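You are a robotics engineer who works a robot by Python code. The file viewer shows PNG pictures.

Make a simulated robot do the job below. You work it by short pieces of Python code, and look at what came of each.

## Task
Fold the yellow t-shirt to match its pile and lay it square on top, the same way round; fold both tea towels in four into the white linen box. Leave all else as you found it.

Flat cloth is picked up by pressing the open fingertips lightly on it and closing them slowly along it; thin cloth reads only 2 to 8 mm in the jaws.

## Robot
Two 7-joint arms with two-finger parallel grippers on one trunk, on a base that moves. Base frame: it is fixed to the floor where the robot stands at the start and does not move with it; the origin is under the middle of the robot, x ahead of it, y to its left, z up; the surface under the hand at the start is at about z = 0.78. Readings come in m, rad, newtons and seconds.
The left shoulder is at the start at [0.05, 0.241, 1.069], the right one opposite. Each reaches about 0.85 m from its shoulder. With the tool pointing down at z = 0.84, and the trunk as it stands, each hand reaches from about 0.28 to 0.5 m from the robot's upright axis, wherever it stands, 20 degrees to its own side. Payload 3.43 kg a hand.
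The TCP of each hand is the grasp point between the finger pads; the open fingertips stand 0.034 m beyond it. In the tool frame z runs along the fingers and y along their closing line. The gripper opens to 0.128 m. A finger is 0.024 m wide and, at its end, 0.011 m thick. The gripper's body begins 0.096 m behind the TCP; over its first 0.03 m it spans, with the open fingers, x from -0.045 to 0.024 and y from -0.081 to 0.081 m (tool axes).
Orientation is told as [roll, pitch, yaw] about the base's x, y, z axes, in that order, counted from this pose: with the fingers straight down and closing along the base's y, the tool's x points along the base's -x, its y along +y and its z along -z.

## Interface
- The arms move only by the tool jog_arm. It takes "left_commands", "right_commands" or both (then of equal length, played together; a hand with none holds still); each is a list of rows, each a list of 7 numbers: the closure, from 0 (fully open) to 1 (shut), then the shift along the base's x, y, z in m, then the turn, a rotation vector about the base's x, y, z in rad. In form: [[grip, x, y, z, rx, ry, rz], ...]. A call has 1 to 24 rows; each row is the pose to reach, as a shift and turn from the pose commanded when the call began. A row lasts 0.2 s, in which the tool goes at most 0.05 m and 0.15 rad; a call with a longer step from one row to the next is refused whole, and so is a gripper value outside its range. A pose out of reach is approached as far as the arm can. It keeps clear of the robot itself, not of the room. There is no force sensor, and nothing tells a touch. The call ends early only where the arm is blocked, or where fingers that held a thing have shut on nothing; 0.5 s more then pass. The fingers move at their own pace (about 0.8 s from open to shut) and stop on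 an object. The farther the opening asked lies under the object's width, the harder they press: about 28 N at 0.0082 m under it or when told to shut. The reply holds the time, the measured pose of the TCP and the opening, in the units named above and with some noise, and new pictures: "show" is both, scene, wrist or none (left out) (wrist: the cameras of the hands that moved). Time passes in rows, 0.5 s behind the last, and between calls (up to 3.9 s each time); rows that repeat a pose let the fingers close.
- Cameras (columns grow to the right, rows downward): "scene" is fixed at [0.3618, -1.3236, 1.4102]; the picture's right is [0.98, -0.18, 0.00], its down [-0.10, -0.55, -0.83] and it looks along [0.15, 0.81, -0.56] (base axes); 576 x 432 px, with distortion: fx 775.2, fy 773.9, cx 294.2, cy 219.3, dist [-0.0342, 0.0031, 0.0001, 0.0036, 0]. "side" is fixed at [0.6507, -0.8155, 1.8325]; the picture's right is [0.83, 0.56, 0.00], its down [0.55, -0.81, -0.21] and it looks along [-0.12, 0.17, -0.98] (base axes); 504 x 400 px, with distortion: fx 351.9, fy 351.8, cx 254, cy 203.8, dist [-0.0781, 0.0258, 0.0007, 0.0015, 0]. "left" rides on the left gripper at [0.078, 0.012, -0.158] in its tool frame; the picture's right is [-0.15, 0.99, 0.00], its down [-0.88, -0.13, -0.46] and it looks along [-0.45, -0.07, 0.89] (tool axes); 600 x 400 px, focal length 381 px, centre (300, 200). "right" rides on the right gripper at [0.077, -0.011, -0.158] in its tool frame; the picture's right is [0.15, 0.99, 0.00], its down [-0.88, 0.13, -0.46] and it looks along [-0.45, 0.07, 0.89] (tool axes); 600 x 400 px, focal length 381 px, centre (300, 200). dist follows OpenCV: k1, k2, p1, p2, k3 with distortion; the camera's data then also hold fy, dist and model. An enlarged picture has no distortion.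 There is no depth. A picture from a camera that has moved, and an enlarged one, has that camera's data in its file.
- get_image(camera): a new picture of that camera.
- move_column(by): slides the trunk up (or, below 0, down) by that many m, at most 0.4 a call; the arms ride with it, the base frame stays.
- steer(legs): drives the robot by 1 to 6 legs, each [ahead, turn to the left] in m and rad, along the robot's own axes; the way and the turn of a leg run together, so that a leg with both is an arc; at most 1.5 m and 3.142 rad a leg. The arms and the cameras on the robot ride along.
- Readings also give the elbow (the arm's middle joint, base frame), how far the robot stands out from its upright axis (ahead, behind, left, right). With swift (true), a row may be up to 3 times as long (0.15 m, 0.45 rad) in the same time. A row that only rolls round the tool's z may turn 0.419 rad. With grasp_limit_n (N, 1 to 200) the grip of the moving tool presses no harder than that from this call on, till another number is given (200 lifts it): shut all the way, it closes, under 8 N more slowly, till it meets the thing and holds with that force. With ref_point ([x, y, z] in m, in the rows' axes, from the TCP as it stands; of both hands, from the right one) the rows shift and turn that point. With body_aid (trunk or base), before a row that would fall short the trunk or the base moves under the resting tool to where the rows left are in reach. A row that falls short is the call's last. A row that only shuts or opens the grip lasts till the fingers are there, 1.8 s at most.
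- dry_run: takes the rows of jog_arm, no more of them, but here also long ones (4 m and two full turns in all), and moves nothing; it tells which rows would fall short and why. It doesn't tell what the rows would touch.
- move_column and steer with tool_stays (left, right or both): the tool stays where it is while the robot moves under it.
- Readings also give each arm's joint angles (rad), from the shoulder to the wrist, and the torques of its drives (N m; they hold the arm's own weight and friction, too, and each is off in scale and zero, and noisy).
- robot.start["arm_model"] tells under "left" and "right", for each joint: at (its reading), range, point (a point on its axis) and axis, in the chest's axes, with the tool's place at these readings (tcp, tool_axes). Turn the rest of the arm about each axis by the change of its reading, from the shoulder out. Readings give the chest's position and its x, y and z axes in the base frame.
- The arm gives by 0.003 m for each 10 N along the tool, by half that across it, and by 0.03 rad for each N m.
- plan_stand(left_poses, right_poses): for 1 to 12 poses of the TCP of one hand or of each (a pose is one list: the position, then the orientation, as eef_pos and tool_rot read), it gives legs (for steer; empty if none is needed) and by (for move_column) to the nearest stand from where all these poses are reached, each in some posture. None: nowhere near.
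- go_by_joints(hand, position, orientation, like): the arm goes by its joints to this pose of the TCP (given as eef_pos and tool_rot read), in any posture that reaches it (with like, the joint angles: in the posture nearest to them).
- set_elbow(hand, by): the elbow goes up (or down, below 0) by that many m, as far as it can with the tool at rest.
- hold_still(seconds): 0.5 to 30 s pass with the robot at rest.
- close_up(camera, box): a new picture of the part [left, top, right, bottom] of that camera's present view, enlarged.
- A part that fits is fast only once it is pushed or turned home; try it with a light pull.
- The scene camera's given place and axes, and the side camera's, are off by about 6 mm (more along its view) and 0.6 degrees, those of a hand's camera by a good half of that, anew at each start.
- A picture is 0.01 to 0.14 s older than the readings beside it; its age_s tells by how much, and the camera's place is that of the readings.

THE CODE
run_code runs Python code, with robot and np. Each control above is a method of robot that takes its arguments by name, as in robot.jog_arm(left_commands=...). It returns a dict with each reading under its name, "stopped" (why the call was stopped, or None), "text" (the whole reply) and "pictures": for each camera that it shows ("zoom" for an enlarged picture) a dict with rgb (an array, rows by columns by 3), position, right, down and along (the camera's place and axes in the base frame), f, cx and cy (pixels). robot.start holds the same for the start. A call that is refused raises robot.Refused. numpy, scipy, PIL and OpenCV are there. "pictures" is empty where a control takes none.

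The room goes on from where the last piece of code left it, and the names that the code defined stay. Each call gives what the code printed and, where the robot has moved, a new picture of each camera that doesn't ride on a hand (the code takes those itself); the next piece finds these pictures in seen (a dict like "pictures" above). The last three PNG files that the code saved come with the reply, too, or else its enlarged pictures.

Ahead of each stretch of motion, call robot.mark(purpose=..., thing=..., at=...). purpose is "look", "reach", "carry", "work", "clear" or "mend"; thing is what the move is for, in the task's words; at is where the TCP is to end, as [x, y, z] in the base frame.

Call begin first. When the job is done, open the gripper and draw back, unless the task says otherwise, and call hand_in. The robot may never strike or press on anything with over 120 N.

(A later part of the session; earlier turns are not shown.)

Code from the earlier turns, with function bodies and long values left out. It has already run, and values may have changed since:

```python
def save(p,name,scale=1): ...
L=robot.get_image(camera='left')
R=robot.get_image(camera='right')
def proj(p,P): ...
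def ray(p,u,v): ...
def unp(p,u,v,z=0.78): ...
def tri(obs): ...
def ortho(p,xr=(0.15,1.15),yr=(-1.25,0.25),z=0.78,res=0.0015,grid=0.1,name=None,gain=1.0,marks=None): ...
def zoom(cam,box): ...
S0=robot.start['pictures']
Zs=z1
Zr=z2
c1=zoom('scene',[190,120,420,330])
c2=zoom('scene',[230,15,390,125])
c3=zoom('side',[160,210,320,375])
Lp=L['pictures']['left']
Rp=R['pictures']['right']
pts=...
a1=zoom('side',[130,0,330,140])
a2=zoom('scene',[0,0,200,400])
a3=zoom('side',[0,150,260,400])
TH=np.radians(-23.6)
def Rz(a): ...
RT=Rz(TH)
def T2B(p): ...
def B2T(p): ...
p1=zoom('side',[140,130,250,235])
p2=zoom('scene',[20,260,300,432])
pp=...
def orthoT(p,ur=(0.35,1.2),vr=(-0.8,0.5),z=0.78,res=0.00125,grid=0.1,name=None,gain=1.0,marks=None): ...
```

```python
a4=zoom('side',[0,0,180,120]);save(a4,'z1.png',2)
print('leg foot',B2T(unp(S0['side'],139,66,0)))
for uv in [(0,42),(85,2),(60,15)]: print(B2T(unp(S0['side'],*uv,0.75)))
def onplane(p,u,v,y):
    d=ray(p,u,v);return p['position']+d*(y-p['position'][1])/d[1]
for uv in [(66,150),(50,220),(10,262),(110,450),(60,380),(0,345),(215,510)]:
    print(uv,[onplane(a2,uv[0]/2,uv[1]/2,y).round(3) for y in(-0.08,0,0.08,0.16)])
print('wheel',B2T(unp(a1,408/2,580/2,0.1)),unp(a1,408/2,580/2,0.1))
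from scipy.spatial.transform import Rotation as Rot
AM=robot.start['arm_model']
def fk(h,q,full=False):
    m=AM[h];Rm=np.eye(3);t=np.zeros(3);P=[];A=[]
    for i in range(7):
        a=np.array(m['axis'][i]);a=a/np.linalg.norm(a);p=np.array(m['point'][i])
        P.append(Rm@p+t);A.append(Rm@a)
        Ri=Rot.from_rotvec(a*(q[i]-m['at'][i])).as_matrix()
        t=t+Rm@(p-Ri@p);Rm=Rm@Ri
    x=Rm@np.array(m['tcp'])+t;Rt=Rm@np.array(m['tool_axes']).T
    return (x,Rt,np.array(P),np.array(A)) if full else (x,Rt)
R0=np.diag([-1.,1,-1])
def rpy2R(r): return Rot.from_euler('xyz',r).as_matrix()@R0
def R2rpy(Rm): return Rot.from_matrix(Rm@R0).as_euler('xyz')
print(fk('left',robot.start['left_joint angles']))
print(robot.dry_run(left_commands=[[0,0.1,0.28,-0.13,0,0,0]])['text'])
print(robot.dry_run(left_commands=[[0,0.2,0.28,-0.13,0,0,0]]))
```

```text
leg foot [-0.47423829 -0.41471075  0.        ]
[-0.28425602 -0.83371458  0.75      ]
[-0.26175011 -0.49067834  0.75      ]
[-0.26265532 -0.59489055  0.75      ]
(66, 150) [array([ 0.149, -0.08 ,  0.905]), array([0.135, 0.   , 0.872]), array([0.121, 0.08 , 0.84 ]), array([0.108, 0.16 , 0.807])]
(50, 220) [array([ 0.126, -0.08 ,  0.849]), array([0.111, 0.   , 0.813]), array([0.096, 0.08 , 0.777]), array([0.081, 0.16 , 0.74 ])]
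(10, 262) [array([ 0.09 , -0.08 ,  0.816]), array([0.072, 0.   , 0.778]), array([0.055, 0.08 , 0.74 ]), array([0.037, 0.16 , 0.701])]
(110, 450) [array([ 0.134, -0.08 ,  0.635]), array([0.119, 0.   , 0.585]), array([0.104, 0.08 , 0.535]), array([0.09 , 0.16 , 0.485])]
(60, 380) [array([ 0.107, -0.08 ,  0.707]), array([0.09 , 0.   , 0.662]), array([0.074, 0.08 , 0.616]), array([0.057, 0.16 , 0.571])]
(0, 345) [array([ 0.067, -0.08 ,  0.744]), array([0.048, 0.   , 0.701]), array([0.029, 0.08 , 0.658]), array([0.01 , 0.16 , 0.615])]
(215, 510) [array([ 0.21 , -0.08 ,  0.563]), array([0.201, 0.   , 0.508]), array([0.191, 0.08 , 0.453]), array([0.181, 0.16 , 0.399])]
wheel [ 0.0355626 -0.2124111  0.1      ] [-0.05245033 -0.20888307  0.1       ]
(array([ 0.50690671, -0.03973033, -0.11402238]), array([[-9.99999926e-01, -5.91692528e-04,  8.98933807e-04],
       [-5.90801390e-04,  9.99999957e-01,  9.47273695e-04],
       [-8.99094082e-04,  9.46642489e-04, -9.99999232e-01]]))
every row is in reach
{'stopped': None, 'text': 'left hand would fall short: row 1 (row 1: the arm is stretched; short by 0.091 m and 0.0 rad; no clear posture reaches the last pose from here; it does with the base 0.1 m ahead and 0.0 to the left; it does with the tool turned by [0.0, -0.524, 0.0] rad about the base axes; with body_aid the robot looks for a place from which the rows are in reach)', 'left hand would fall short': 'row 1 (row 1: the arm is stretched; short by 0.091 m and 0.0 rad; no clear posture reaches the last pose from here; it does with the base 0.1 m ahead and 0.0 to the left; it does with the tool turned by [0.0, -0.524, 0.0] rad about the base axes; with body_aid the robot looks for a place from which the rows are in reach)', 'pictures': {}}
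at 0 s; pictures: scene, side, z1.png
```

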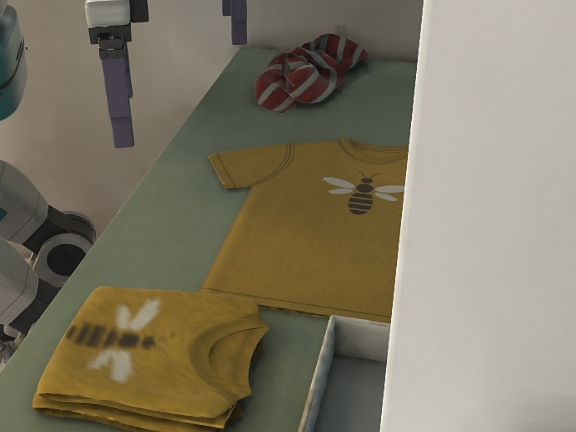

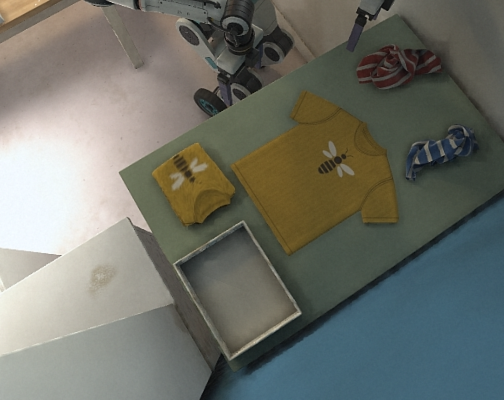

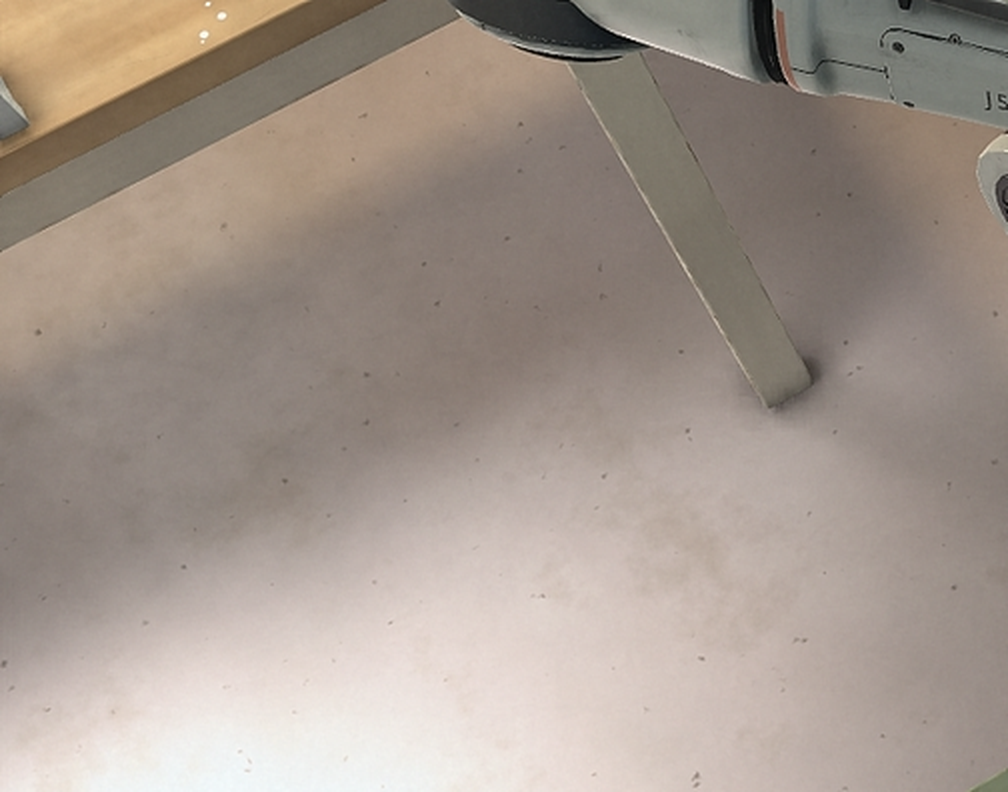

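```python
from scipy.interpolate import PchipInterpolator
ZT=0.78
last=dict(robot.start)
def upd(r):
    for k,v in r.items():
        if k not in('pictures',): last[k]=v
    return r
def ori(yaw,lu=0,lv=0):
    # degrees; lean of the fingers toward +u / +v (rotation vector), after yaw
    return Rot.from_rotvec(np.radians([lv,-lu,0])).as_matrix()@Rz(np.radians(yaw))@R0
def par_from(Rm):
    z=Rm[:,2];ax=np.cross([0,0,-1.],z);s=np.linalg.norm(ax);ang=np.arctan2(s,-z[2])
    rv=ax/s*ang if s>1e-9 else np.zeros(3)
    M=Rot.from_rotvec(-rv).as_matrix()@Rm@R0
    return np.degrees(np.arctan2(M[1,0],M[0,0])),-np.degrees(rv[1]),np.degrees(rv[0])
def meas(h):
    Rm=RT.T@rpy2R(last[h+'_tool_rot']);p=B2T(last[h+'_eef_pos'])+0.034*Rm[:,2]
    return np.array([*p,*par_from(Rm),last[h+'_grip_width']])
CMD={}
def sync(hs=('left','right'),keepgrip=True):
    for h in hs:
        m=meas(h)
        if h in CMD:
            if keepgrip: m[6]=CMD[h][6]
            m[3]+=360*np.round((CMD[h][3]-m[3])/360)
        CMD[h]=m
def tcp_of(w):
    Rm=RT@ori(*w[3:6]);return T2B(w[:3])-0.034*Rm[:,2],Rm
def base():
    x,y,hd=last['robot x, y, heading'];p=B2T([x,y,0]);return np.array([p[0],p[1],np.degrees(hd-TH)])
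def status():
    np.set_printoptions(suppress=True,precision=4,linewidth=160)
    print('t',last['time_s'],'base',base().round(3),'chest z',last['chest position'][2],'stopped',last.get('stopped'))
    for h in('left','right'):
        print(h,'tip',meas(h).round(4),'err',(meas(h)-CMD[h])[:3].round(4),'elbow',B2T(last[h+'_elbow']).round(2),'q',last[h+'_joint angles'])
def fill(prev,w):
    w=list(w)+[None]*(7-len(w));return np.array([p if x is None else x for p,x in zip(prev,w)],float)
def plan(Lw=None,Rw=None,v=0.04,w=0.13,ns=None,lin=False):
    W={}
    for h,ws in(('left',Lw),('right',Rw)):
        if ws is not None:
            a=[CMD[h].copy()]
            for x in ws:a.append(fill(a[-1],x))
            W[h]=np.array(a)
    K=len(next(iter(W.values())))-1
    vs=np.broadcast_to(v,K)
    n=np.ones(K,int)
    for a in W.values():
        for i in range(K):
            p0,r0=tcp_of(a[i]);p1,r1=tcp_of(a[i+1])
            n[i]=max(n[i],np.ceil(np.linalg.norm(p1-p0)/vs[i]-1e-6),np.ceil(Rot.from_matrix(r1@r0.T).magnitude()/w-1e-6),np.ceil(np.radians(abs(a[i+1][3]-a[i][3]))/w-1e-6))
    if ns is not None: n=np.array([max(a,b or 0) for a,b in zip(n,ns)])
    for it in range(60):
        t=np.r_[0,np.cumsum(n)];out={};bad=None
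        for h,a in W.items():
            ts=np.arange(t[-1]+1)
            s=np.stack([np.interp(ts,t,a[:,j]) for j in range(7)],1) if(lin or K==1) else PchipInterpolator(t,a)(ts)
            out[h]=s;P=[tcp_of(x) for x in s]
            for i in range(len(s)-1):
                if np.linalg.norm(P[i+1][0]-P[i][0])>0.0495 or Rot.from_matrix(P[i+1][1]@P[i][1].T).magnitude()>0.148: bad=np.searchsorted(t,i,side='right')-1
        if bad is None: return out
        n[bad]+=1
def rows_of(s,ref):
    p0,r0=tcp_of(ref);rows=[]
    for x in s:
        p,r=tcp_of(x);rows.append([float(np.clip(1-x[6]/0.128,0,1)),*map(float,p-p0),*map(float,Rot.from_matrix(r@r0.T).as_rotvec())])
    return rows
def dry(out):
    N=len(next(iter(out.values())))-1
    idx=np.unique(np.linspace(1,N,min(N,24)).round().astype(int))
    return robot.dry_run(**{h+'_commands':rows_of(s[idx],s[0]) for h,s in out.items()})['text']
def play(out,check=True,**kw):
    if check:
        t=dry(out)
        if 'every row is in reach' not in t: print('DRY:',t);raise RuntimeError('not in reach')
    N=len(next(iter(out.values())))-1;k=int(np.ceil(N/24));b=np.linspace(0,N,k+1).round().astype(int)
    for i,j in zip(b[:-1],b[1:]):
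        r=upd(robot.jog_arm(**{h+'_commands':rows_of(s[i+1:j+1],s[i]) for h,s in out.items()},**kw))
        for h,s in out.items():CMD[h]=s[j].copy()
        if r['stopped'] or 'short' in r['text']:
            print('STOP',r['stopped'],r['text']);sync(list(out));raise RuntimeError('stopped')
    return r
def go(Lw=None,Rw=None,v=0.04,w=0.13,ns=None,lin=False,check=True,**kw):
    return play(plan(Lw,Rw,v,w,ns,lin),check,**kw)
def mark(purpose,thing,at): robot.mark(purpose=purpose,thing=thing,at=[float(x) for x in T2B(np.array(at[:3],float)+[0,0,0.034])])
def pic(cam): return robot.get_image(camera=cam)['pictures'][cam]
sync(keepgrip=False);status()
def simlegs(legs,s):
    u,v,h=s[0],s[1],np.radians(s[2])
    for a,t in legs:
        c=a*np.sinc(t/2/np.pi);u+=c*np.cos(h+t/2);v+=c*np.sin(h+t/2);h+=t
    return u,v,np.degrees(h)
from scipy.optimize import fsolve
b=base();h0=np.radians(b[2])
f=lambda x:np.array(simlegs([[0,x[0]-h0],[x[1],0],[0.12,-x[0]]],b)[:2])-[0.225,-0.2]
x=fsolve(f,[-0.9,0.2]);legs=[[0,float(x[0]-h0)],[float(x[1]),0],[0.12,float(-x[0])]];print(legs,simlegs(legs,b))
mark('reach','yellow t-shirt',[0.844,0.042,0.78])
r=upd(robot.steer(legs=legs));sync();print(r['text']);status()
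```

```text
t 0.0 base [-0.     0.005 23.715] chest z 1.0689 stopped None
left tip [ 0.4803  0.1663  0.9211 23.7146 -0.      0.      0.1282] err [0. 0. 0.] elbow [0.23 0.33 1.15] q [1.836, -0.028, -1.578, 1.035, 1.806, -1.693, 1.077]
right tip [ 0.4519 -0.2336  0.9423 23.6     0.105   0.0459  0.1282] err [0. 0. 0.] elbow [ 0.24 -0.44  1.24] q [0.176, 2.154, -0.023, 2.084, 2.157, -1.438, 0.415]
[[0, -1.320218178103725], [0.19654534963387948, 0], [0.12, 0.9063204746330632]] (np.float64(0.2249999999997321), np.float64(-0.200000000000166), np.float64(0.0))
time_s: 7.3
left_eef_pos: [0.5848, -0.4959, 0.9547]
left_tool_rot: [0.0, 0.0, -0.372]
left_grip_width: 0.1282
left_joint angles: [1.834, -0.028, -1.576, 1.037, 1.805, -1.695, 1.079]
left_joint torques: [22.66, 0.42, 4.5, -1.1, -0.05, -0.1, 0.02]
left_elbow: [0.53, -0.203, 1.149]
right_eef_pos: [0.2825, -0.7592, 0.976]
right_tool_rot: [0.0, -0.002, -0.372]
right_grip_width: 0.1282
right_joint angles: [0.175, 2.154, -0.021, 2.084, 2.155, -1.44, 0.415]
right_joint torques: [5.58, 9.01, 4.19, -2.42, 0.12, 0.29, -0.23]
right_elbow: [-0.017, -0.755, 1.24]
trunk travel left (down, up): [-0.24, 0.161]
robot x, y, heading: [0.1271, -0.2769, -0.376]
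stands out: [0.55, 0.28, 0.29, 0.57]
chest position: [0.1276, -0.2745, 1.0689]
chest axes: [[0.9315, -0.3638, 0.0002], [0.3638, 0.9315, 0.0001], [-0.0002, 0.0, 1.0]]
t 7.3 base [ 0.227 -0.203  2.057] chest z 1.0689 stopped None
left tip [ 0.7344 -0.2203  0.9207  2.286  -0.      0.      0.1282] err [0. 0. 0.] elbow [0.57 0.03 1.15] q [1.834, -0.028, -1.576, 1.037, 1.805, -1.695, 1.079]
right tip [ 0.5629 -0.5826  0.942   2.286   0.1145  0.0046  0.1282] err [0. 0. 0.] elbow [ 0.29 -0.7   1.24] q [0.175, 2.154, -0.021, 2.084, 2.155, -1.44, 0.415]
at 7 s; pictures: scene, side
```

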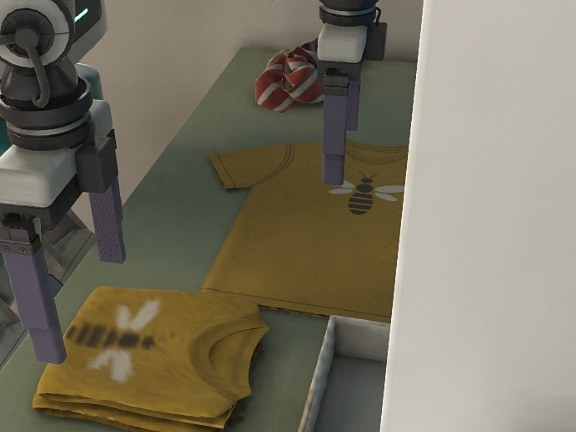

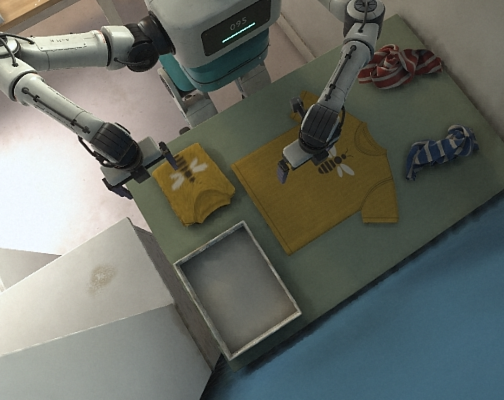

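```python
L1=pic('left');R1=pic('right');save(L1,'l.png',1.8);save(R1,'r.png',1.8)
f1=zoom('scene',[0,130,400,400]);save(f1,'z1.png',2)
```

```text
at 7 s; pictures: l.png, r.png, z1.png
```

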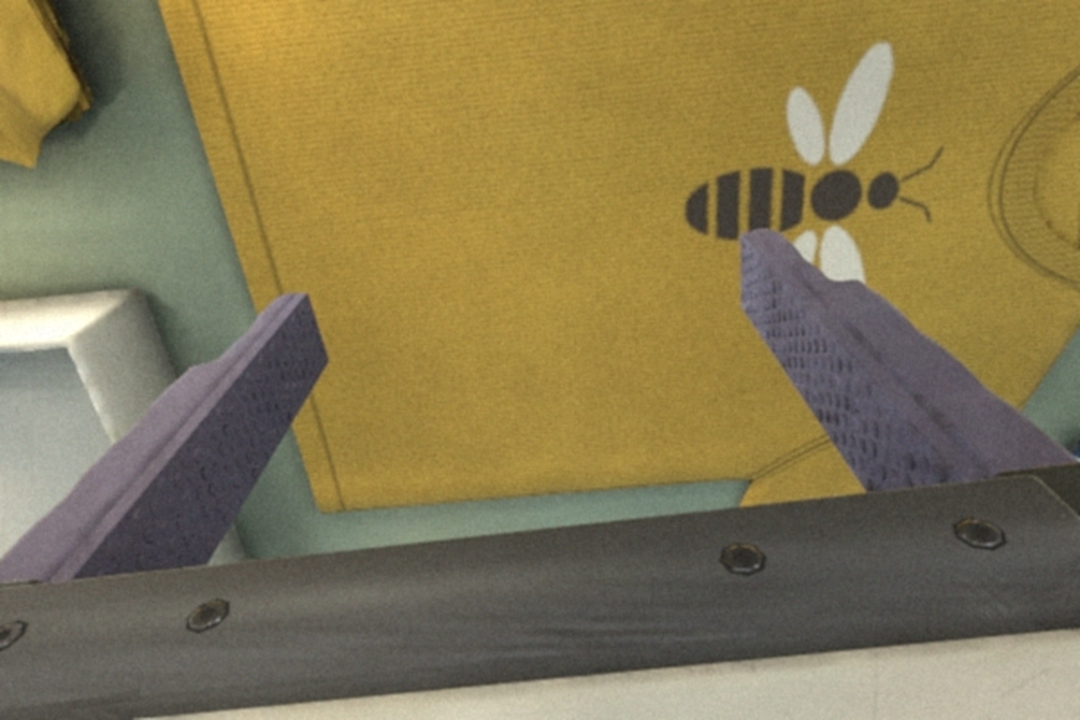

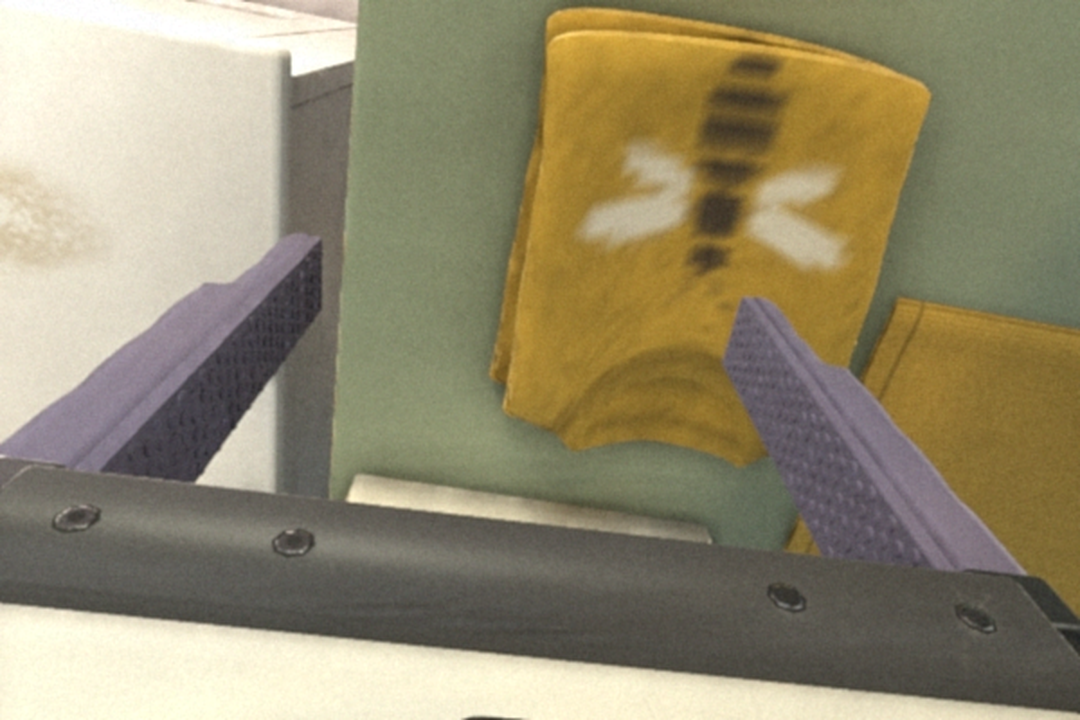

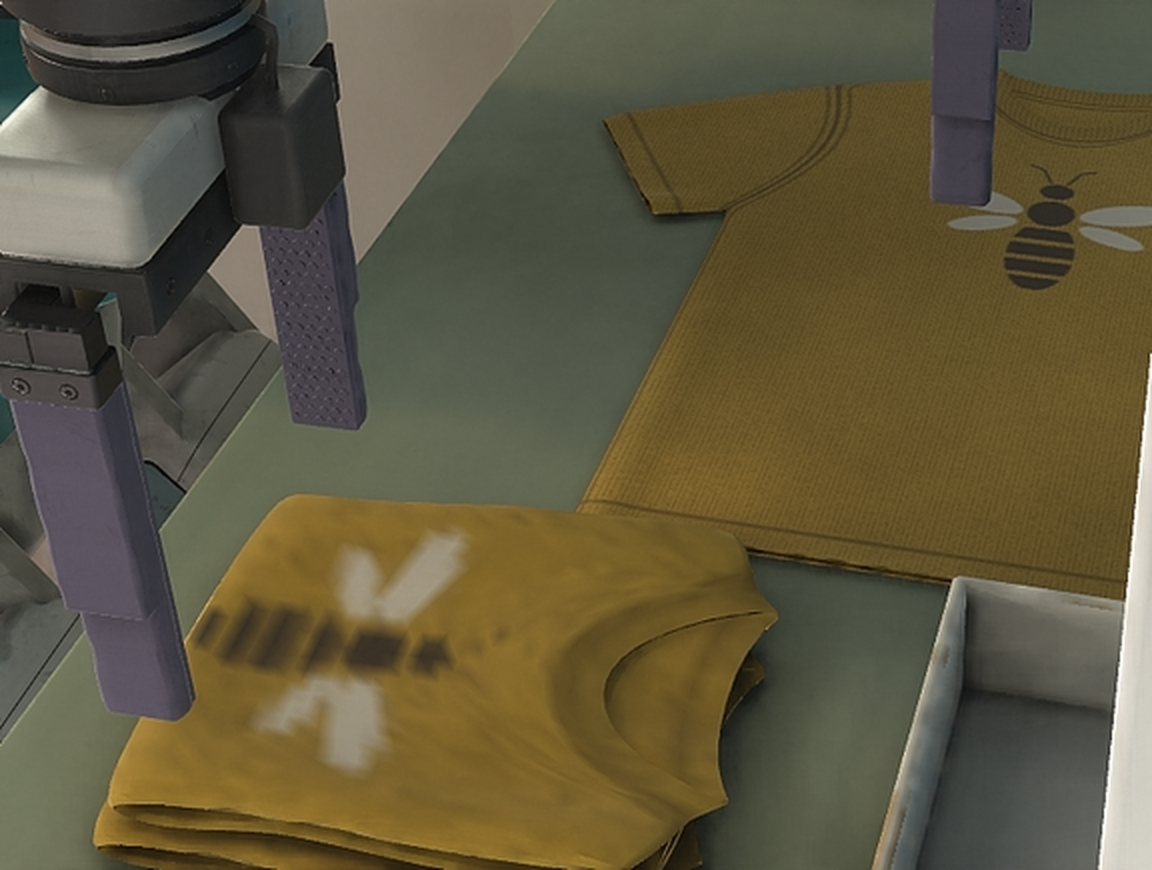

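```python
from scipy.optimize import least_squares
st=robot.start
def toolpose(rd,h): return np.array(rd[h+'_eef_pos']),rpy2R(rd[h+'_tool_rot'])
now=dict(last)
def tp(rd,h,y,x=0): p,Rm=toolpose(rd,h);return p+Rm@np.array([x,y,0.034])
def corr(p,c):
    # c: shift and turn in the camera's nominal axes
    M=np.stack([p['right'],p['down'],p['along']],1);M2=M@Rot.from_rotvec(c[3:]).as_matrix()
    q=dict(p);q['position']=p['position']+M@c[:3];q['right'],q['down'],q['along']=M2.T;return q
S='side';C='scene';l_='left';r_='right'
OBS={'sl_tip':[(S,Zs,446/2,52/2),(C,c1,178/2,150/2),(l_,Lp,83/1.5,80/1.5)],
'thorax':[(S,Zs,595/2,346/2),(C,c1,823/2,283/2),(l_,L1,836/1.8,195/1.8)],
'head':[(S,Zs,620/2,332/2),(C,c1,832/2,251/2),(l_,L1,883/1.8,190/1.8)],
'wing':[(S,Zs,563/2,265/2),(C,c1,652/2,241/2),(l_,L1,886/1.8,42/1.8)],
'sl_low':[(S,Zs,392/2,163/2),(C,c1,246/2,285/2),(r_,Rp,503/1.5,347/1.5)],
'pit':[(S,Zs,430/2,194/2),(C,c1,353/2,277/2),(r_,Rp,496/1.5,388/1.5)],
'hem':[(S,Zs,141/2,371/2),(r_,Rp,162/1.5,219/1.5),(r_,R1,899/1.8,297/1.8)],
'hemF':[(S,Zs,389/2,749/2),(l_,L1,319/1.8,512/1.8)],
'pitF':[(S,Zs,692/2,556/2),(l_,L1,750/1.8,479/1.8)],
'collar':[(S,Zs,719/2,189/2),(C,c1,748/2,72/2),(l_,Lp,249/1.5,414/1.5)],
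'boxc':[(S,c3,522/2,50/2),(C,c1,686/2,808/2),(l_,L1,133/1.8,292/1.8)],
'tcorner':[(C,c2,76/2,271/2),(S,S0['side'],398.5,14),(l_,Lp,902/1.5,163/1.5)],
'pcl':[(S,p1,769/2,556/2),(C,p2,1025/2,391/2),(r_,R1,743/1.8,467/1.8),(l_,L1,35/1.8,167/1.8)],
'pcr':[(S,p1,558/2,702/2),(C,p2,955/2,659/2),(r_,R1,575/1.8,450/1.8)],
'pthor':[(S,p1,455/2,335/2),(C,p2,452/2,442/2),(r_,R1,717/1.8,213/1.8)],
'pfr':[(S,p1,447/2,724/2),(C,p2,838/2,800/2),(r_,R1,503/1.8,411/1.8)],
'redc':[(S,Zr,131/2,528/2),(C,c2,370/2,744/2),(l_,Lp,376/1.5,281/1.5)],
}
KN=[(C,f1,144/2,716/2,tp(now,'right',-0.075)),(C,f1,326/2,426/2,tp(now,'right',0.064)),(C,f1,961/2,204/2,tp(now,'left',-0.075)),
(C,a2,278/2,321/2,tp(st,'right',-0.075)),(C,a2,527/2,99/2,tp(st,'left',-0.075)),
(S,Zr,44/2,236/2,tp(st,'left',-0.075)),
(l_,L1,317.5/1.8,327/1.8,tp(now,'left',-0.064)),(l_,L1,742.5/1.8,271/1.8,tp(now,'left',0.064)),
(r_,R1,321.5/1.8,274/1.8,tp(now,'right',-0.064)),(r_,R1,734/1.8,330/1.8,tp(now,'right',0.064))]
cams=[S,C,l_,r_]
def BA():
    keys=list(OBS);X0=np.array([tri([o[1:] for o in OBS[k]])[0] for k in keys])
    def res(x):
        c=dict(zip(cams,x[:24].reshape(4,6)));X=x[24:].reshape(-1,3);out=[]
        for k,P in zip(keys,X):
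            for cn,p,u,v in OBS[k]:
                d=np.linalg.norm(P-p['position']);out+=list((proj(corr(p,c[cn]),P)-[u-.25,v-.25])*d/p['f']/0.001)
        for cn,p,u,v,P in KN:
            d=np.linalg.norm(P-p['position']);out+=list((proj(corr(p,c[cn]),P)-[u-.25,v-.25])*d/p['f']/0.0012)
        for cn in cams:
            s=1 if cn in(S,C) else 0.55
            out+=list(c[cn]/(s*np.array([.004,.004,.007,.007,.007,.007])))
        return np.array(out)
    o=least_squares(res,np.r_[np.zeros(24),X0.ravel()]);print('rms',np.sqrt(np.mean(o.fun**2)),np.abs(o.fun).max())
    for k,P in zip(keys,o.x[24:].reshape(-1,3)):print(k,B2T(P).round(4))
    return dict(zip(cams,o.x[:24].reshape(4,6)))
CC=BA();print(CC)
def pic(cam): return corr(robot.get_image(camera=cam)['pictures'][cam],CC[cam])
def zoom(cam,box): return corr(robot.close_up(camera=cam,box=[int(b) for b in box])['pictures']['zoom'],CC[cam])
Zc=corr(Zs,CC[S])
for k,uv in dict(sl_tip=(446,52),sl_low=(392,163),pit=(430,194),hemN=(141,371),hemF=(389,749),pitF=(692,556),slF_low=(703,611),slF_tip=(854,611),shF=(831,425),colF=(806,301),colN=(719,189),shN=(611,124),tail=(516,397)).items():
    print(k,B2T(unp(Zc,uv[0]/2,uv[1]/2,0.785)).round(3))
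```

```text
rms 1.4575988325070737 7.410410268063225
sl_tip [ 0.4921 -0.0361  0.7839]
thorax [ 0.75   -0.0737  0.7824]
head [ 0.7502 -0.0513  0.7823]
wing [ 0.6839 -0.0572  0.7808]
sl_low [ 0.5469 -0.1226  0.7824]
pit [ 0.5821 -0.1082  0.7806]
hem [ 0.5862 -0.3685  0.7789]
hemF [ 0.9142 -0.3675  0.7909]
pitF [ 0.9157 -0.1085  0.7883]
collar [0.6971 0.0771 0.7837]
boxc [ 0.7592 -0.4163  0.8165]
tcorner [0.4108 0.4328 0.7751]
pcl [ 0.6952 -0.4347  0.8109]
pcr [ 0.7015 -0.5326  0.8079]
pthor [ 0.552  -0.4935  0.8133]
pfr [ 0.6851 -0.5762  0.8022]
redc [0.5684 0.1438 0.7814]
{'side': array([ 0.001 , -0.0032,  0.0107,  0.0025, -0.0043, -0.0027]), 'scene': array([ 0.0033,  0.0051,  0.0126, -0.0021,  0.0052, -0.0005]), 'left': array([ 0.0036,  0.0008, -0.005 , -0.0028,  0.0035, -0.0092]), 'right': array([ 0.0026, -0.0002, -0.0046,  0.0033,  0.0049,  0.002 ])}
sl_tip [ 0.493 -0.036  0.785]
sl_low [ 0.548 -0.122  0.785]
pit [ 0.584 -0.111  0.785]
hemN [ 0.588 -0.369  0.785]
hemF [ 0.916 -0.365  0.785]
pitF [ 0.916 -0.106  0.785]
slF_low [ 0.953 -0.123  0.785]
slF_tip [ 1.01  -0.032  0.785]
shF [0.891 0.037 0.785]
colF [0.804 0.078 0.785]
colN [0.697 0.076 0.785]
shN [0.61  0.038 0.785]
tail [ 0.751 -0.146  0.785]
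at 7 s; pictures: none, as the robot has not moved
```

```python
OBS['boxc']=OBS['boxc'][:2]
CC=BA();print(CC)
Zc=corr(Zs,CC[S])
for k,uv in dict(sl_tip=(446,52),sl_low=(392,163),pit=(430,194),hemN=(141,371),hemF=(389,749),pitF=(692,556),slF_low=(703,611),slF_tip=(854,611),shF=(831,425),colF=(806,301),colN=(719,189),shN=(611,124),tail=(516,397)).items():
    print(k,B2T(unp(Zc,uv[0]/2,uv[1]/2,0.784)).round(3))
for k,o in pp.items():
    X,e=tri([(corr(o[0][0],CC[S]),*o[0][1:]),(corr(o[1][0],CC[C]),*o[1][1:])]);print(k,B2T(X).round(4),e)
orthoT(corr(p1,CC[S]),ur=(0.42,0.75),vr=(-0.66,-0.34),z=0.815,res=0.0004,grid=0.05,name='o.png',gain=1.3);
out=plan([[0.83,0.0,0.88,-75,0,0,0.07],[0.838,0.04,0.83,-90,0,0,0.06]],[[0.80,-0.38,0.90,75,0,0,0.07],[0.838,-0.352,0.83,90,0,0,0.06]])
print(len(out['left']),dry(out))
```

```text
rms 0.6781009544134344 1.7741819607380136
sl_tip [ 0.4916 -0.0347  0.7809]
thorax [ 0.7508 -0.074   0.7822]
head [ 0.751  -0.0515  0.7821]
wing [ 0.6848 -0.0575  0.7807]
sl_low [ 0.5478 -0.1239  0.7827]
pit [ 0.583  -0.1094  0.7809]
hem [ 0.5869 -0.3702  0.7793]
hemF [ 0.9164 -0.3687  0.7837]
pitF [ 0.9178 -0.1077  0.7835]
collar [0.6972 0.0784 0.781 ]
boxc [ 0.765  -0.4297  0.8384]
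tcorner [0.4111 0.4345 0.7726]
pcl [ 0.6958 -0.4342  0.8084]
pcr [ 0.7023 -0.5344  0.8095]
pthor [ 0.5527 -0.4954  0.8148]
pfr [ 0.6859 -0.5781  0.8038]
redc [0.5684 0.145  0.7791]
{'side': array([-0.0012, -0.0036,  0.0055,  0.0002, -0.0035, -0.002 ]), 'scene': array([ 0.0028,  0.0011,  0.0102, -0.0059,  0.0063, -0.0039]), 'left': array([ 0.0034,  0.0001, -0.0016, -0.0015,  0.0064, -0.0049]), 'right': array([ 0.0025, -0.0001, -0.005 ,  0.0026,  0.0015,  0.0016])}
sl_tip [ 0.493 -0.036  0.784]
sl_low [ 0.548 -0.122  0.784]
pit [ 0.585 -0.112  0.784]
hemN [ 0.588 -0.371  0.784]
hemF [ 0.918 -0.367  0.784]
pitF [ 0.918 -0.107  0.784]
slF_low [ 0.955 -0.124  0.784]
slF_tip [ 1.012 -0.032  0.784]
shF [0.893 0.037 0.784]
colF [0.806 0.079 0.784]
colN [0.698 0.076 0.784]
shN [0.61  0.038 0.784]
tail [ 0.752 -0.147  0.784]
nl [ 0.4842 -0.4192  0.8172] [array([0.5, 0.7]), array([-1.1, -0.4])]
nr [ 0.4926 -0.5874  0.8152] [array([-0.5, -0.4]), array([0.9, 0.3])]
cl [ 0.6961 -0.4349  0.8093] [array([-0.5, -0.7]), array([1.3, 0.4])]
cr [ 0.7032 -0.5354  0.8111] [array([-0.1, -0.1]), array([0.2, 0.1])]
thor [ 0.553  -0.4952  0.8149] [array([-0.2, -0.2]), array([0.4, 0.1])]
fr [ 0.6855 -0.5775  0.8021] [array([-0.2, -0.2]), array([0.5, 0.2])]
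fl [ 0.6703 -0.4002  0.8142] [array([1.1, 1.6]), array([-2.5, -0.7])]
15 right hand would fall short: row 10, 11, 12, 13, 14 (row 10: joint 1, 2 at its end (1 is at the shoulder); short by 0.008 m and 0.035 rad; another posture of the arm reaches the last pose; with body_aid the robot looks for a place from which the rows are in reach)
at 7 s; pictures: scene, side, o.png
```

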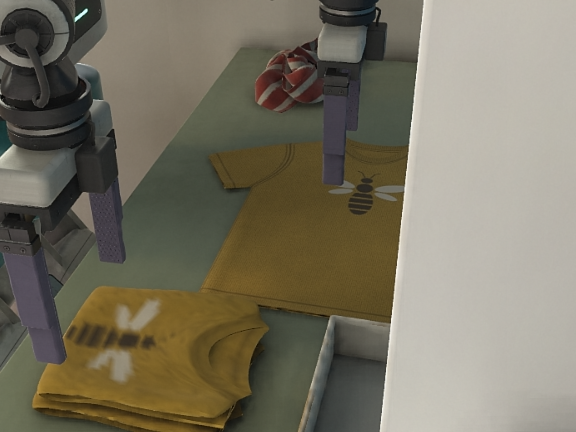

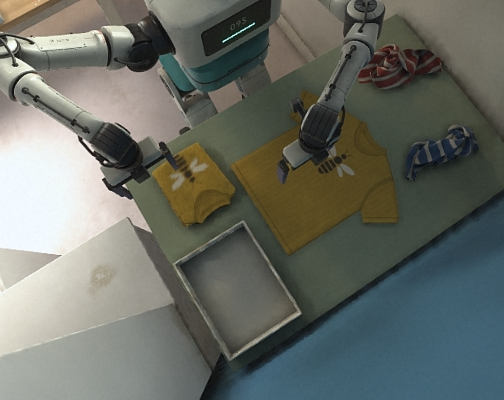

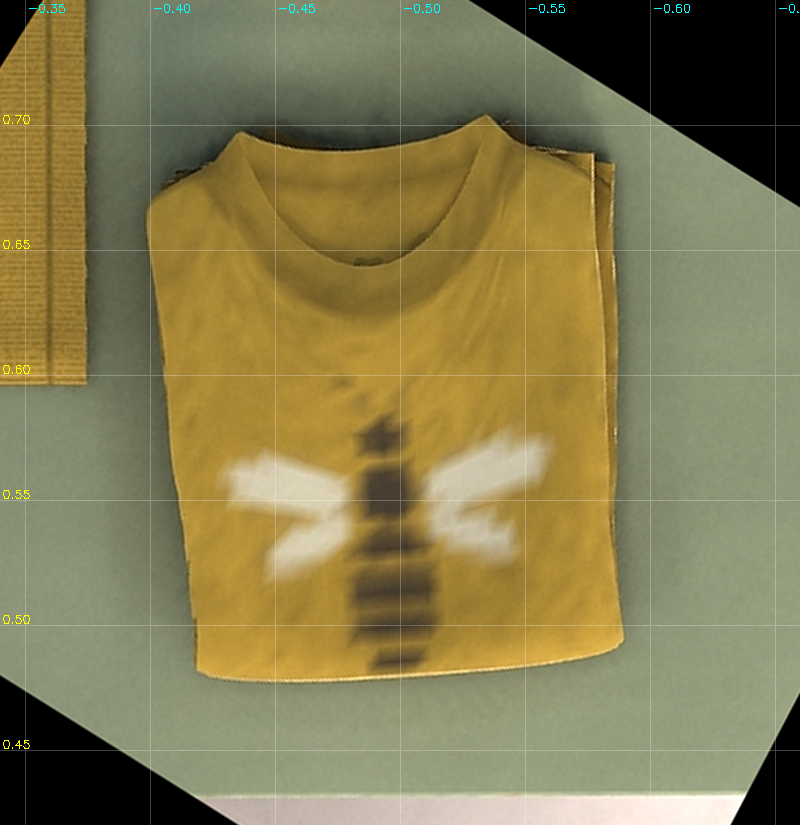

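```python
def chest(b=None,z=None):
    if b is None: 
        return np.array(last['chest position'])+[0,0,0 if z is None else z-last['chest position'][2]],np.array(last['chest axes']).T
    return T2B([b[0],b[1],z or last['chest position'][2]]),Rz(np.radians(b[2])+TH)
def ik(h,w,q0,b=None,z=None,qref=None,it=150):
    cp,cR=chest(b,z);p,Rm=tcp_of(np.array(w,float));p=cR.T@(p-cp);Rm=cR.T@Rm
    lo,hi=np.array(AM[h]['range']).T;lo=lo+0.03;hi=hi-0.03;q=np.clip(np.array(q0,float),lo,hi)
    for i in range(it):
        x,Rt,P,A=fk(h,q,True);e=np.r_[p-x,0.3*Rot.from_matrix(Rm@Rt.T).as_rotvec()]
        if np.linalg.norm(e)<2e-4 and (qref is None or i>40):break
        J=np.r_[np.cross(A,x-P).T,0.3*A.T];Ji=J.T@np.linalg.inv(J@J.T+1e-4*np.eye(6));dq=Ji@e
        if qref is not None and i<40:dq+=0.2*(np.eye(7)-np.linalg.pinv(J)@J)@(np.array(qref)-q)
        dq*=min(1,0.25/np.abs(dq).max());q=np.clip(q+dq,lo,hi)
    x,Rt,P,A=fk(h,q,True)
    return q,np.linalg.norm(e),B2T(P@cR.T+cp)
def jpath(h,q0,q1,n=8):
    cp,cR=chest()
    for s in np.linspace(0,1,n+1):
        x,Rt,P,A=fk(h,np.array(q0)*(1-s)+np.array(q1)*s,True)
        print(B2T(cp+cR@(x+0.034*Rt[:,2])).round(3),np.round(par_from(RT.T@cR@Rt)),'elbow',B2T(cp+cR@P[3]).round(2),'wrist',B2T(cp+cR@P[5]).round(2))
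wR=[0.80,-0.37,0.90,90,0,0,0.128]
for g in ([1.5,0.4,-1.5,0.8,1.6,-1.6,-1.2],[1.7,0.5,-1.9,0.8,2.0,-1.6,-1.2],[1.2,0.5,-1.0,0.8,1.2,-1.6,-1.2]):
    q,e,P=ik('right',wR,g);print(q.round(2),e,P[3].round(2))
q,e,P=ik('right',wR,[1.5,0.4,-1.5,0.8,1.6,-1.6,-1.2]);jpath('right',last['right_joint angles'],q)
```

```text
[ 1.71  0.49 -1.47  1.19  1.62 -1.77 -0.82] 2.929912877477431e-06 [ 0.57 -0.56  1.11]
[ 1.94  0.46 -1.89  1.19  1.93 -1.56 -0.86] 3.891754264316194e-06 [ 0.56 -0.55  1.17]
[ 1.49  0.43 -1.06  1.19  1.31 -1.98 -0.84] 0.0001817433613796987 [ 0.58 -0.54  1.06]
[ 0.563 -0.583  0.942] [ 2.  0. -0.] elbow [ 0.29 -0.7   1.24] wrist [ 0.56 -0.58  1.21]
[ 0.585 -0.606  0.929] [4. 4. 9.] elbow [ 0.28 -0.73  1.18] wrist [ 0.57 -0.65  1.19]
[ 0.61  -0.608  0.903] [10.  6. 17.] elbow [ 0.29 -0.75  1.12] wrist [ 0.58 -0.69  1.16]
[ 0.641 -0.587  0.874] [19.  5. 24.] elbow [ 0.33 -0.75  1.06] wrist [ 0.62 -0.7   1.12]
[ 0.677 -0.546  0.851] [31.  2. 28.] elbow [ 0.38 -0.73  1.03] wrist [ 0.67 -0.67  1.09]
[ 0.711 -0.495  0.841] [45. -2. 27.] elbow [ 0.44 -0.7   1.02] wrist [ 0.72 -0.62  1.08]
[ 0.743 -0.443  0.845] [61. -5. 22.] elbow [ 0.5  -0.66  1.03] wrist [ 0.76 -0.54  1.09]
[ 0.772 -0.4    0.864] [76. -5. 13.] elbow [ 0.54 -0.61  1.06] wrist [ 0.79 -0.46  1.13]
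[ 0.8  -0.37  0.9 ] [90. -0. -0.] elbow [ 0.57 -0.56  1.11] wrist [ 0.8  -0.37  1.17]
at 7 s; pictures: none, as the robot has not moved
```

```python
def byjoints(h,w,like):
    w=fill(CMD[h],w);p,Rm=tcp_of(w)
    r=upd(robot.go_by_joints(hand=h,position=[float(x) for x in p],orientation=[float(x) for x in R2rpy(Rm)],like=[float(x) for x in like]))
    CMD[h]=w;print(r['stopped']);return r
wR=[0.78,-0.38,0.955,80,0,0,0.128]
q,e,P=ik('right',wR,[1.9,0.46,-1.85,1.19,1.9,-1.56,-0.86]);print(q,e);jpath('right',last['right_joint angles'],q)
mark('reach','yellow t-shirt',[0.838,-0.352,0.78])
byjoints('right',wR,q);status()
out=plan([[0.82,0.0,0.875,-70,0,0,0.07],[0.838,0.038,0.81,-90,0,0,0.06]],[[0.825,-0.36,0.875,88,0,0,0.07],[0.838,-0.353,0.81,90,0,0,0.06]])
play(out);status()
L1=pic('left');R1=pic('right');save(L1,'l.png',1.8);save(R1,'r.png',1.8)
```

```text
[ 2.0259  0.5107 -1.8361  1.2317  1.9531 -1.672  -0.6692] 9.213615681391301e-05
[ 0.563 -0.583  0.942] [ 2.  0. -0.] elbow [ 0.29 -0.7   1.24] wrist [ 0.56 -0.58  1.21]
[ 0.58  -0.597  0.929] [ 2.  4. 12.] elbow [ 0.27 -0.73  1.18] wrist [ 0.56 -0.65  1.19]
[ 0.603 -0.587  0.906] [ 7.  5. 22.] elbow [ 0.29 -0.75  1.11] wrist [ 0.58 -0.69  1.15]
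[ 0.634 -0.554  0.884] [16.  4. 31.] elbow [ 0.33 -0.75  1.07] wrist [ 0.62 -0.69  1.12]
[ 0.667 -0.505  0.873] [29. -0. 35.] elbow [ 0.38 -0.73  1.04] wrist [ 0.67 -0.66  1.09]
[ 0.696 -0.452  0.873] [43. -5. 33.] elbow [ 0.44 -0.71  1.04] wrist [ 0.72 -0.6   1.1 ]
[ 0.723 -0.408  0.885] [58. -8. 26.] elbow [ 0.5  -0.67  1.07] wrist [ 0.76 -0.53  1.12]
[ 0.75  -0.383  0.909] [71. -6. 14.] elbow [ 0.53 -0.62  1.12] wrist [ 0.78 -0.45  1.17]
[ 0.78  -0.38   0.955] [80.  0.  0.] elbow [ 0.55 -0.56  1.19] wrist [ 0.78 -0.38  1.22]
None
t 11.5 base [ 0.228 -0.203  2.057] chest z 1.0684 stopped None
left tip [ 0.7346 -0.22    0.9206  2.286  -0.      0.      0.1282] err [ 0.0002  0.0003 -0.0001] elbow [0.57 0.03 1.15] q [1.834, -0.028, -1.574, 1.035, 1.805, -1.695, 1.079]
right tip [ 0.78   -0.3797  0.9555 80.2082 -0.1129  0.0195  0.1282] err [0.     0.0003 0.0005] elbow [ 0.54 -0.56  1.19] q [2.04, 0.506, -1.861, 1.229, 1.972, -1.663, -0.679]
t 14.6 base [ 0.228 -0.203  2.057] chest z 1.0698 stopped None
left tip [  0.8379   0.0386   0.8097 -90.075   -0.1148  -0.1717   0.0598] err [-0.0001  0.0006 -0.0003] elbow [0.56 0.15 1.08] q [1.604, 0.377, -1.607, 0.859, 1.614, -1.573, -1.133]
right tip [ 0.8378 -0.3528  0.8101 89.7195 -0.1713  0.1154  0.0601] err [-0.0002  0.0002  0.0001] elbow [ 0.59 -0.51  1.11] q [1.737, 0.335, -1.897, 0.963, 1.861, -1.445, -0.944]
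at 15 s; pictures: scene, side, l.png, r.png
```

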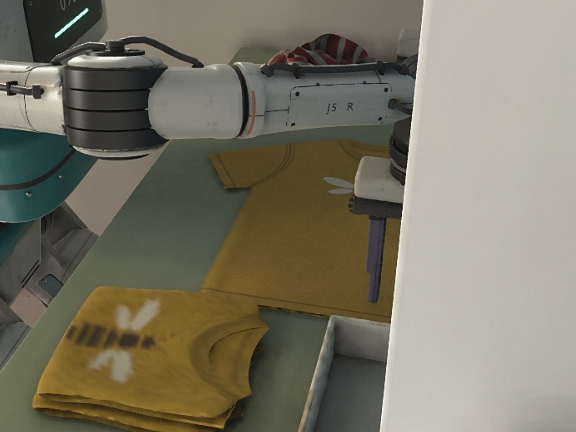

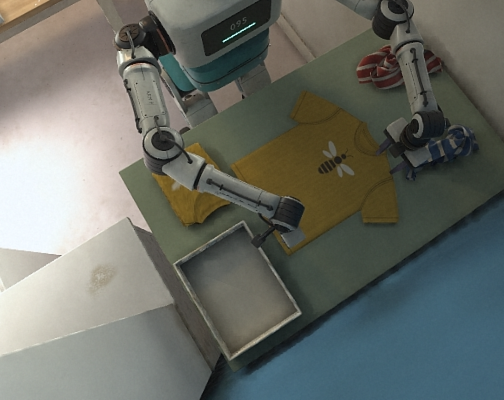

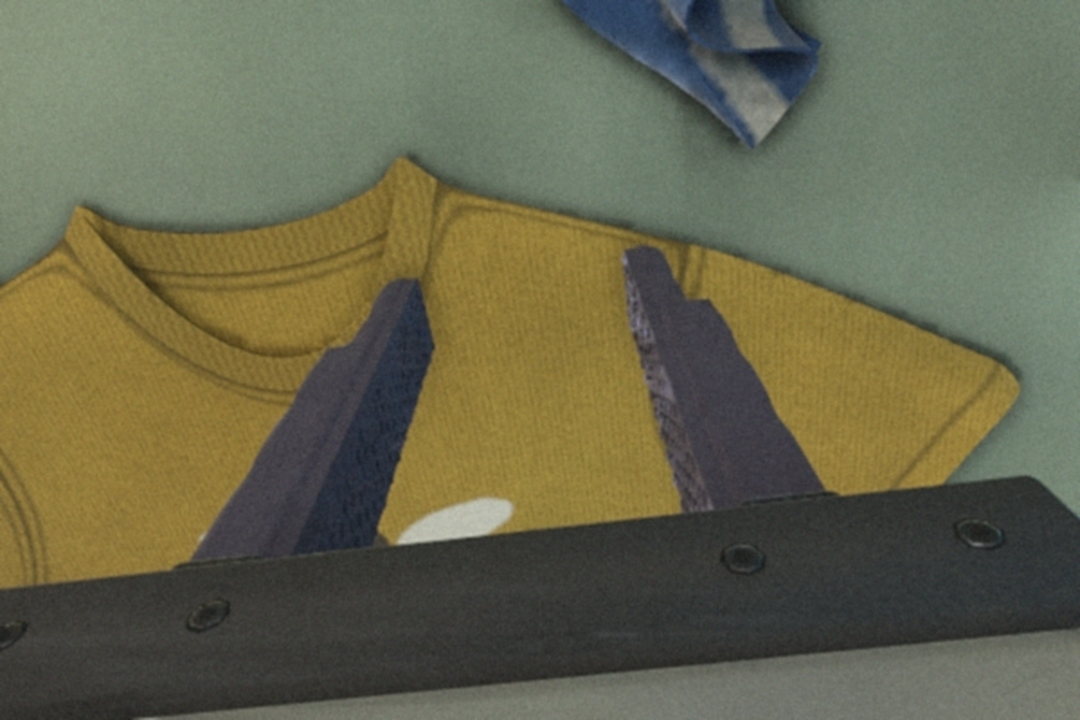

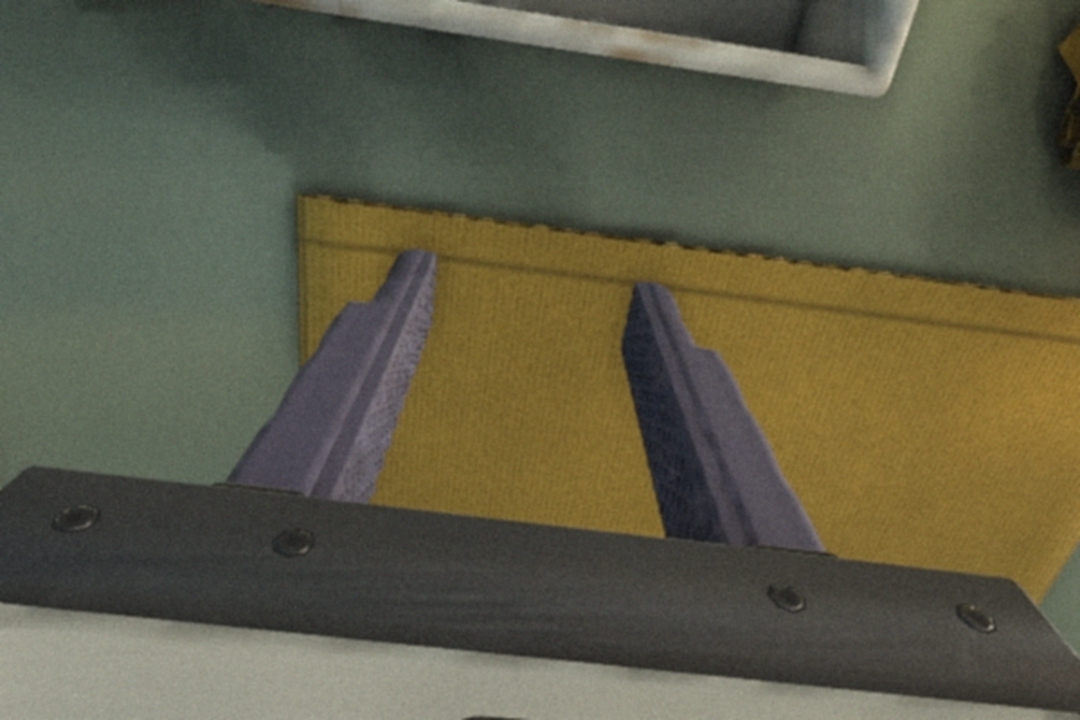

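```python
def U(p,u,v,s=1,z=0.782): return B2T(unp(p,u/s-0.25,v/s-0.25,z)).round(4)
print(U(L1,402,156,1.8),U(L1,78,206,1.8),U(L1,692,243,1.8),U(L1,560,213,1.8),U(R1,298,194,1.8),U(R1,640,240,1.8))
print(B2T(tri([(Zc,806/2,301/2),(L1,402/1.8,156/1.8)])[0]),B2T(tri([(Zc,389/2,749/2),(R1,298/1.8,194/1.8)])[0]))
print(last['left_joint torques'],last['right_joint torques'])
go([[0.838,0.038,0.787],[0.838,0.038,0.779]],[[0.838,-0.353,0.787],[0.838,-0.353,0.779]],v=[0.012,0.004]);status()
print(last['left_joint torques'],last['right_joint torques'])
```

```text
[0.805  0.0804 0.782 ] [0.6971 0.08   0.782 ] [0.8941 0.0389 0.782 ] [0.8518 0.0553 0.782 ] [ 0.9173 -0.3695  0.782 ] [ 0.8034 -0.3697  0.782 ]
[0.8051 0.0801 0.7811] [ 0.9183 -0.3671  0.7768]
[24.84, -0.73, 3.84, 0.12, -0.1, 0.07, 0.01] [17.68, 1.0, 4.75, -1.16, 0.03, 0.3, -0.2]
t 15.5 base [ 0.228 -0.203  2.057] chest z 1.07 stopped None
left tip [  0.8378   0.0385   0.7825 -90.0175  -0.0001  -0.1719   0.0598] err [-0.0002  0.0005  0.0035] elbow [0.56 0.15 1.06] q [1.555, 0.375, -1.609, 0.857, 1.592, -1.527, -1.129]
right tip [ 0.8379 -0.3528  0.7828 90.1776  0.1142  0.1149  0.0601] err [-0.0001  0.0002  0.0038] elbow [ 0.59 -0.51  1.1 ] q [1.686, 0.337, -1.897, 0.967, 1.827, -1.398, -0.946]
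[20.92, -1.48, 3.54, -0.39, 0.05, 0.1, -0.09] [13.1, 0.51, 3.39, -1.0, 0.03, 0.63, -0.21]
at 16 s; pictures: scene, side
```

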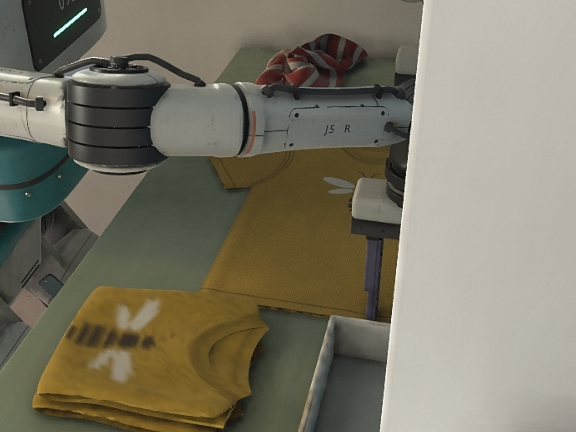

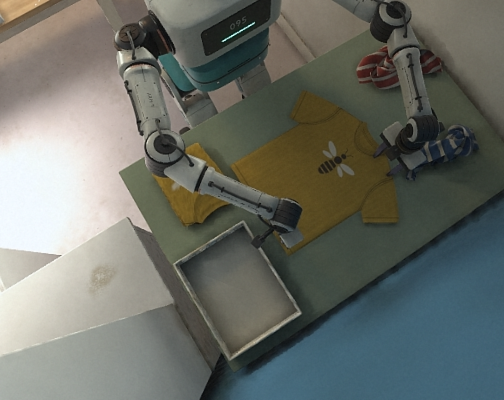

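```python
N_=None
def G(w,z=None): return [N_,N_,z,N_,N_,N_,w]
go([G(0.052,0.780),G(0.0),G(0.0)],[G(0.052,0.780),G(0.0),G(0.0)],ns=[1,8,2],lin=True);status()
L1=pic('left');R1=pic('right');save(L1,'l.png',1.8);save(R1,'r.png',1.8)
```

```text
t 25.1 base [ 0.228 -0.203  2.057] chest z 1.0697 stopped None
left tip [  0.8378   0.0375   0.7827 -89.9022   0.287   -0.286    0.0076] err [-0.0002 -0.0005  0.0027] elbow [0.56 0.15 1.06] q [1.553, 0.382, -1.604, 0.871, 1.588, -1.524, -1.121]
right tip [ 0.8384 -0.3522  0.7831 90.0059  0.1146 -0.1146  0.0043] err [0.0004 0.0008 0.0031] elbow [ 0.59 -0.51  1.1 ] q [1.686, 0.333, -1.894, 0.963, 1.822, -1.403, -0.939]
at 25 s; pictures: scene, side, l.png, r.png
```

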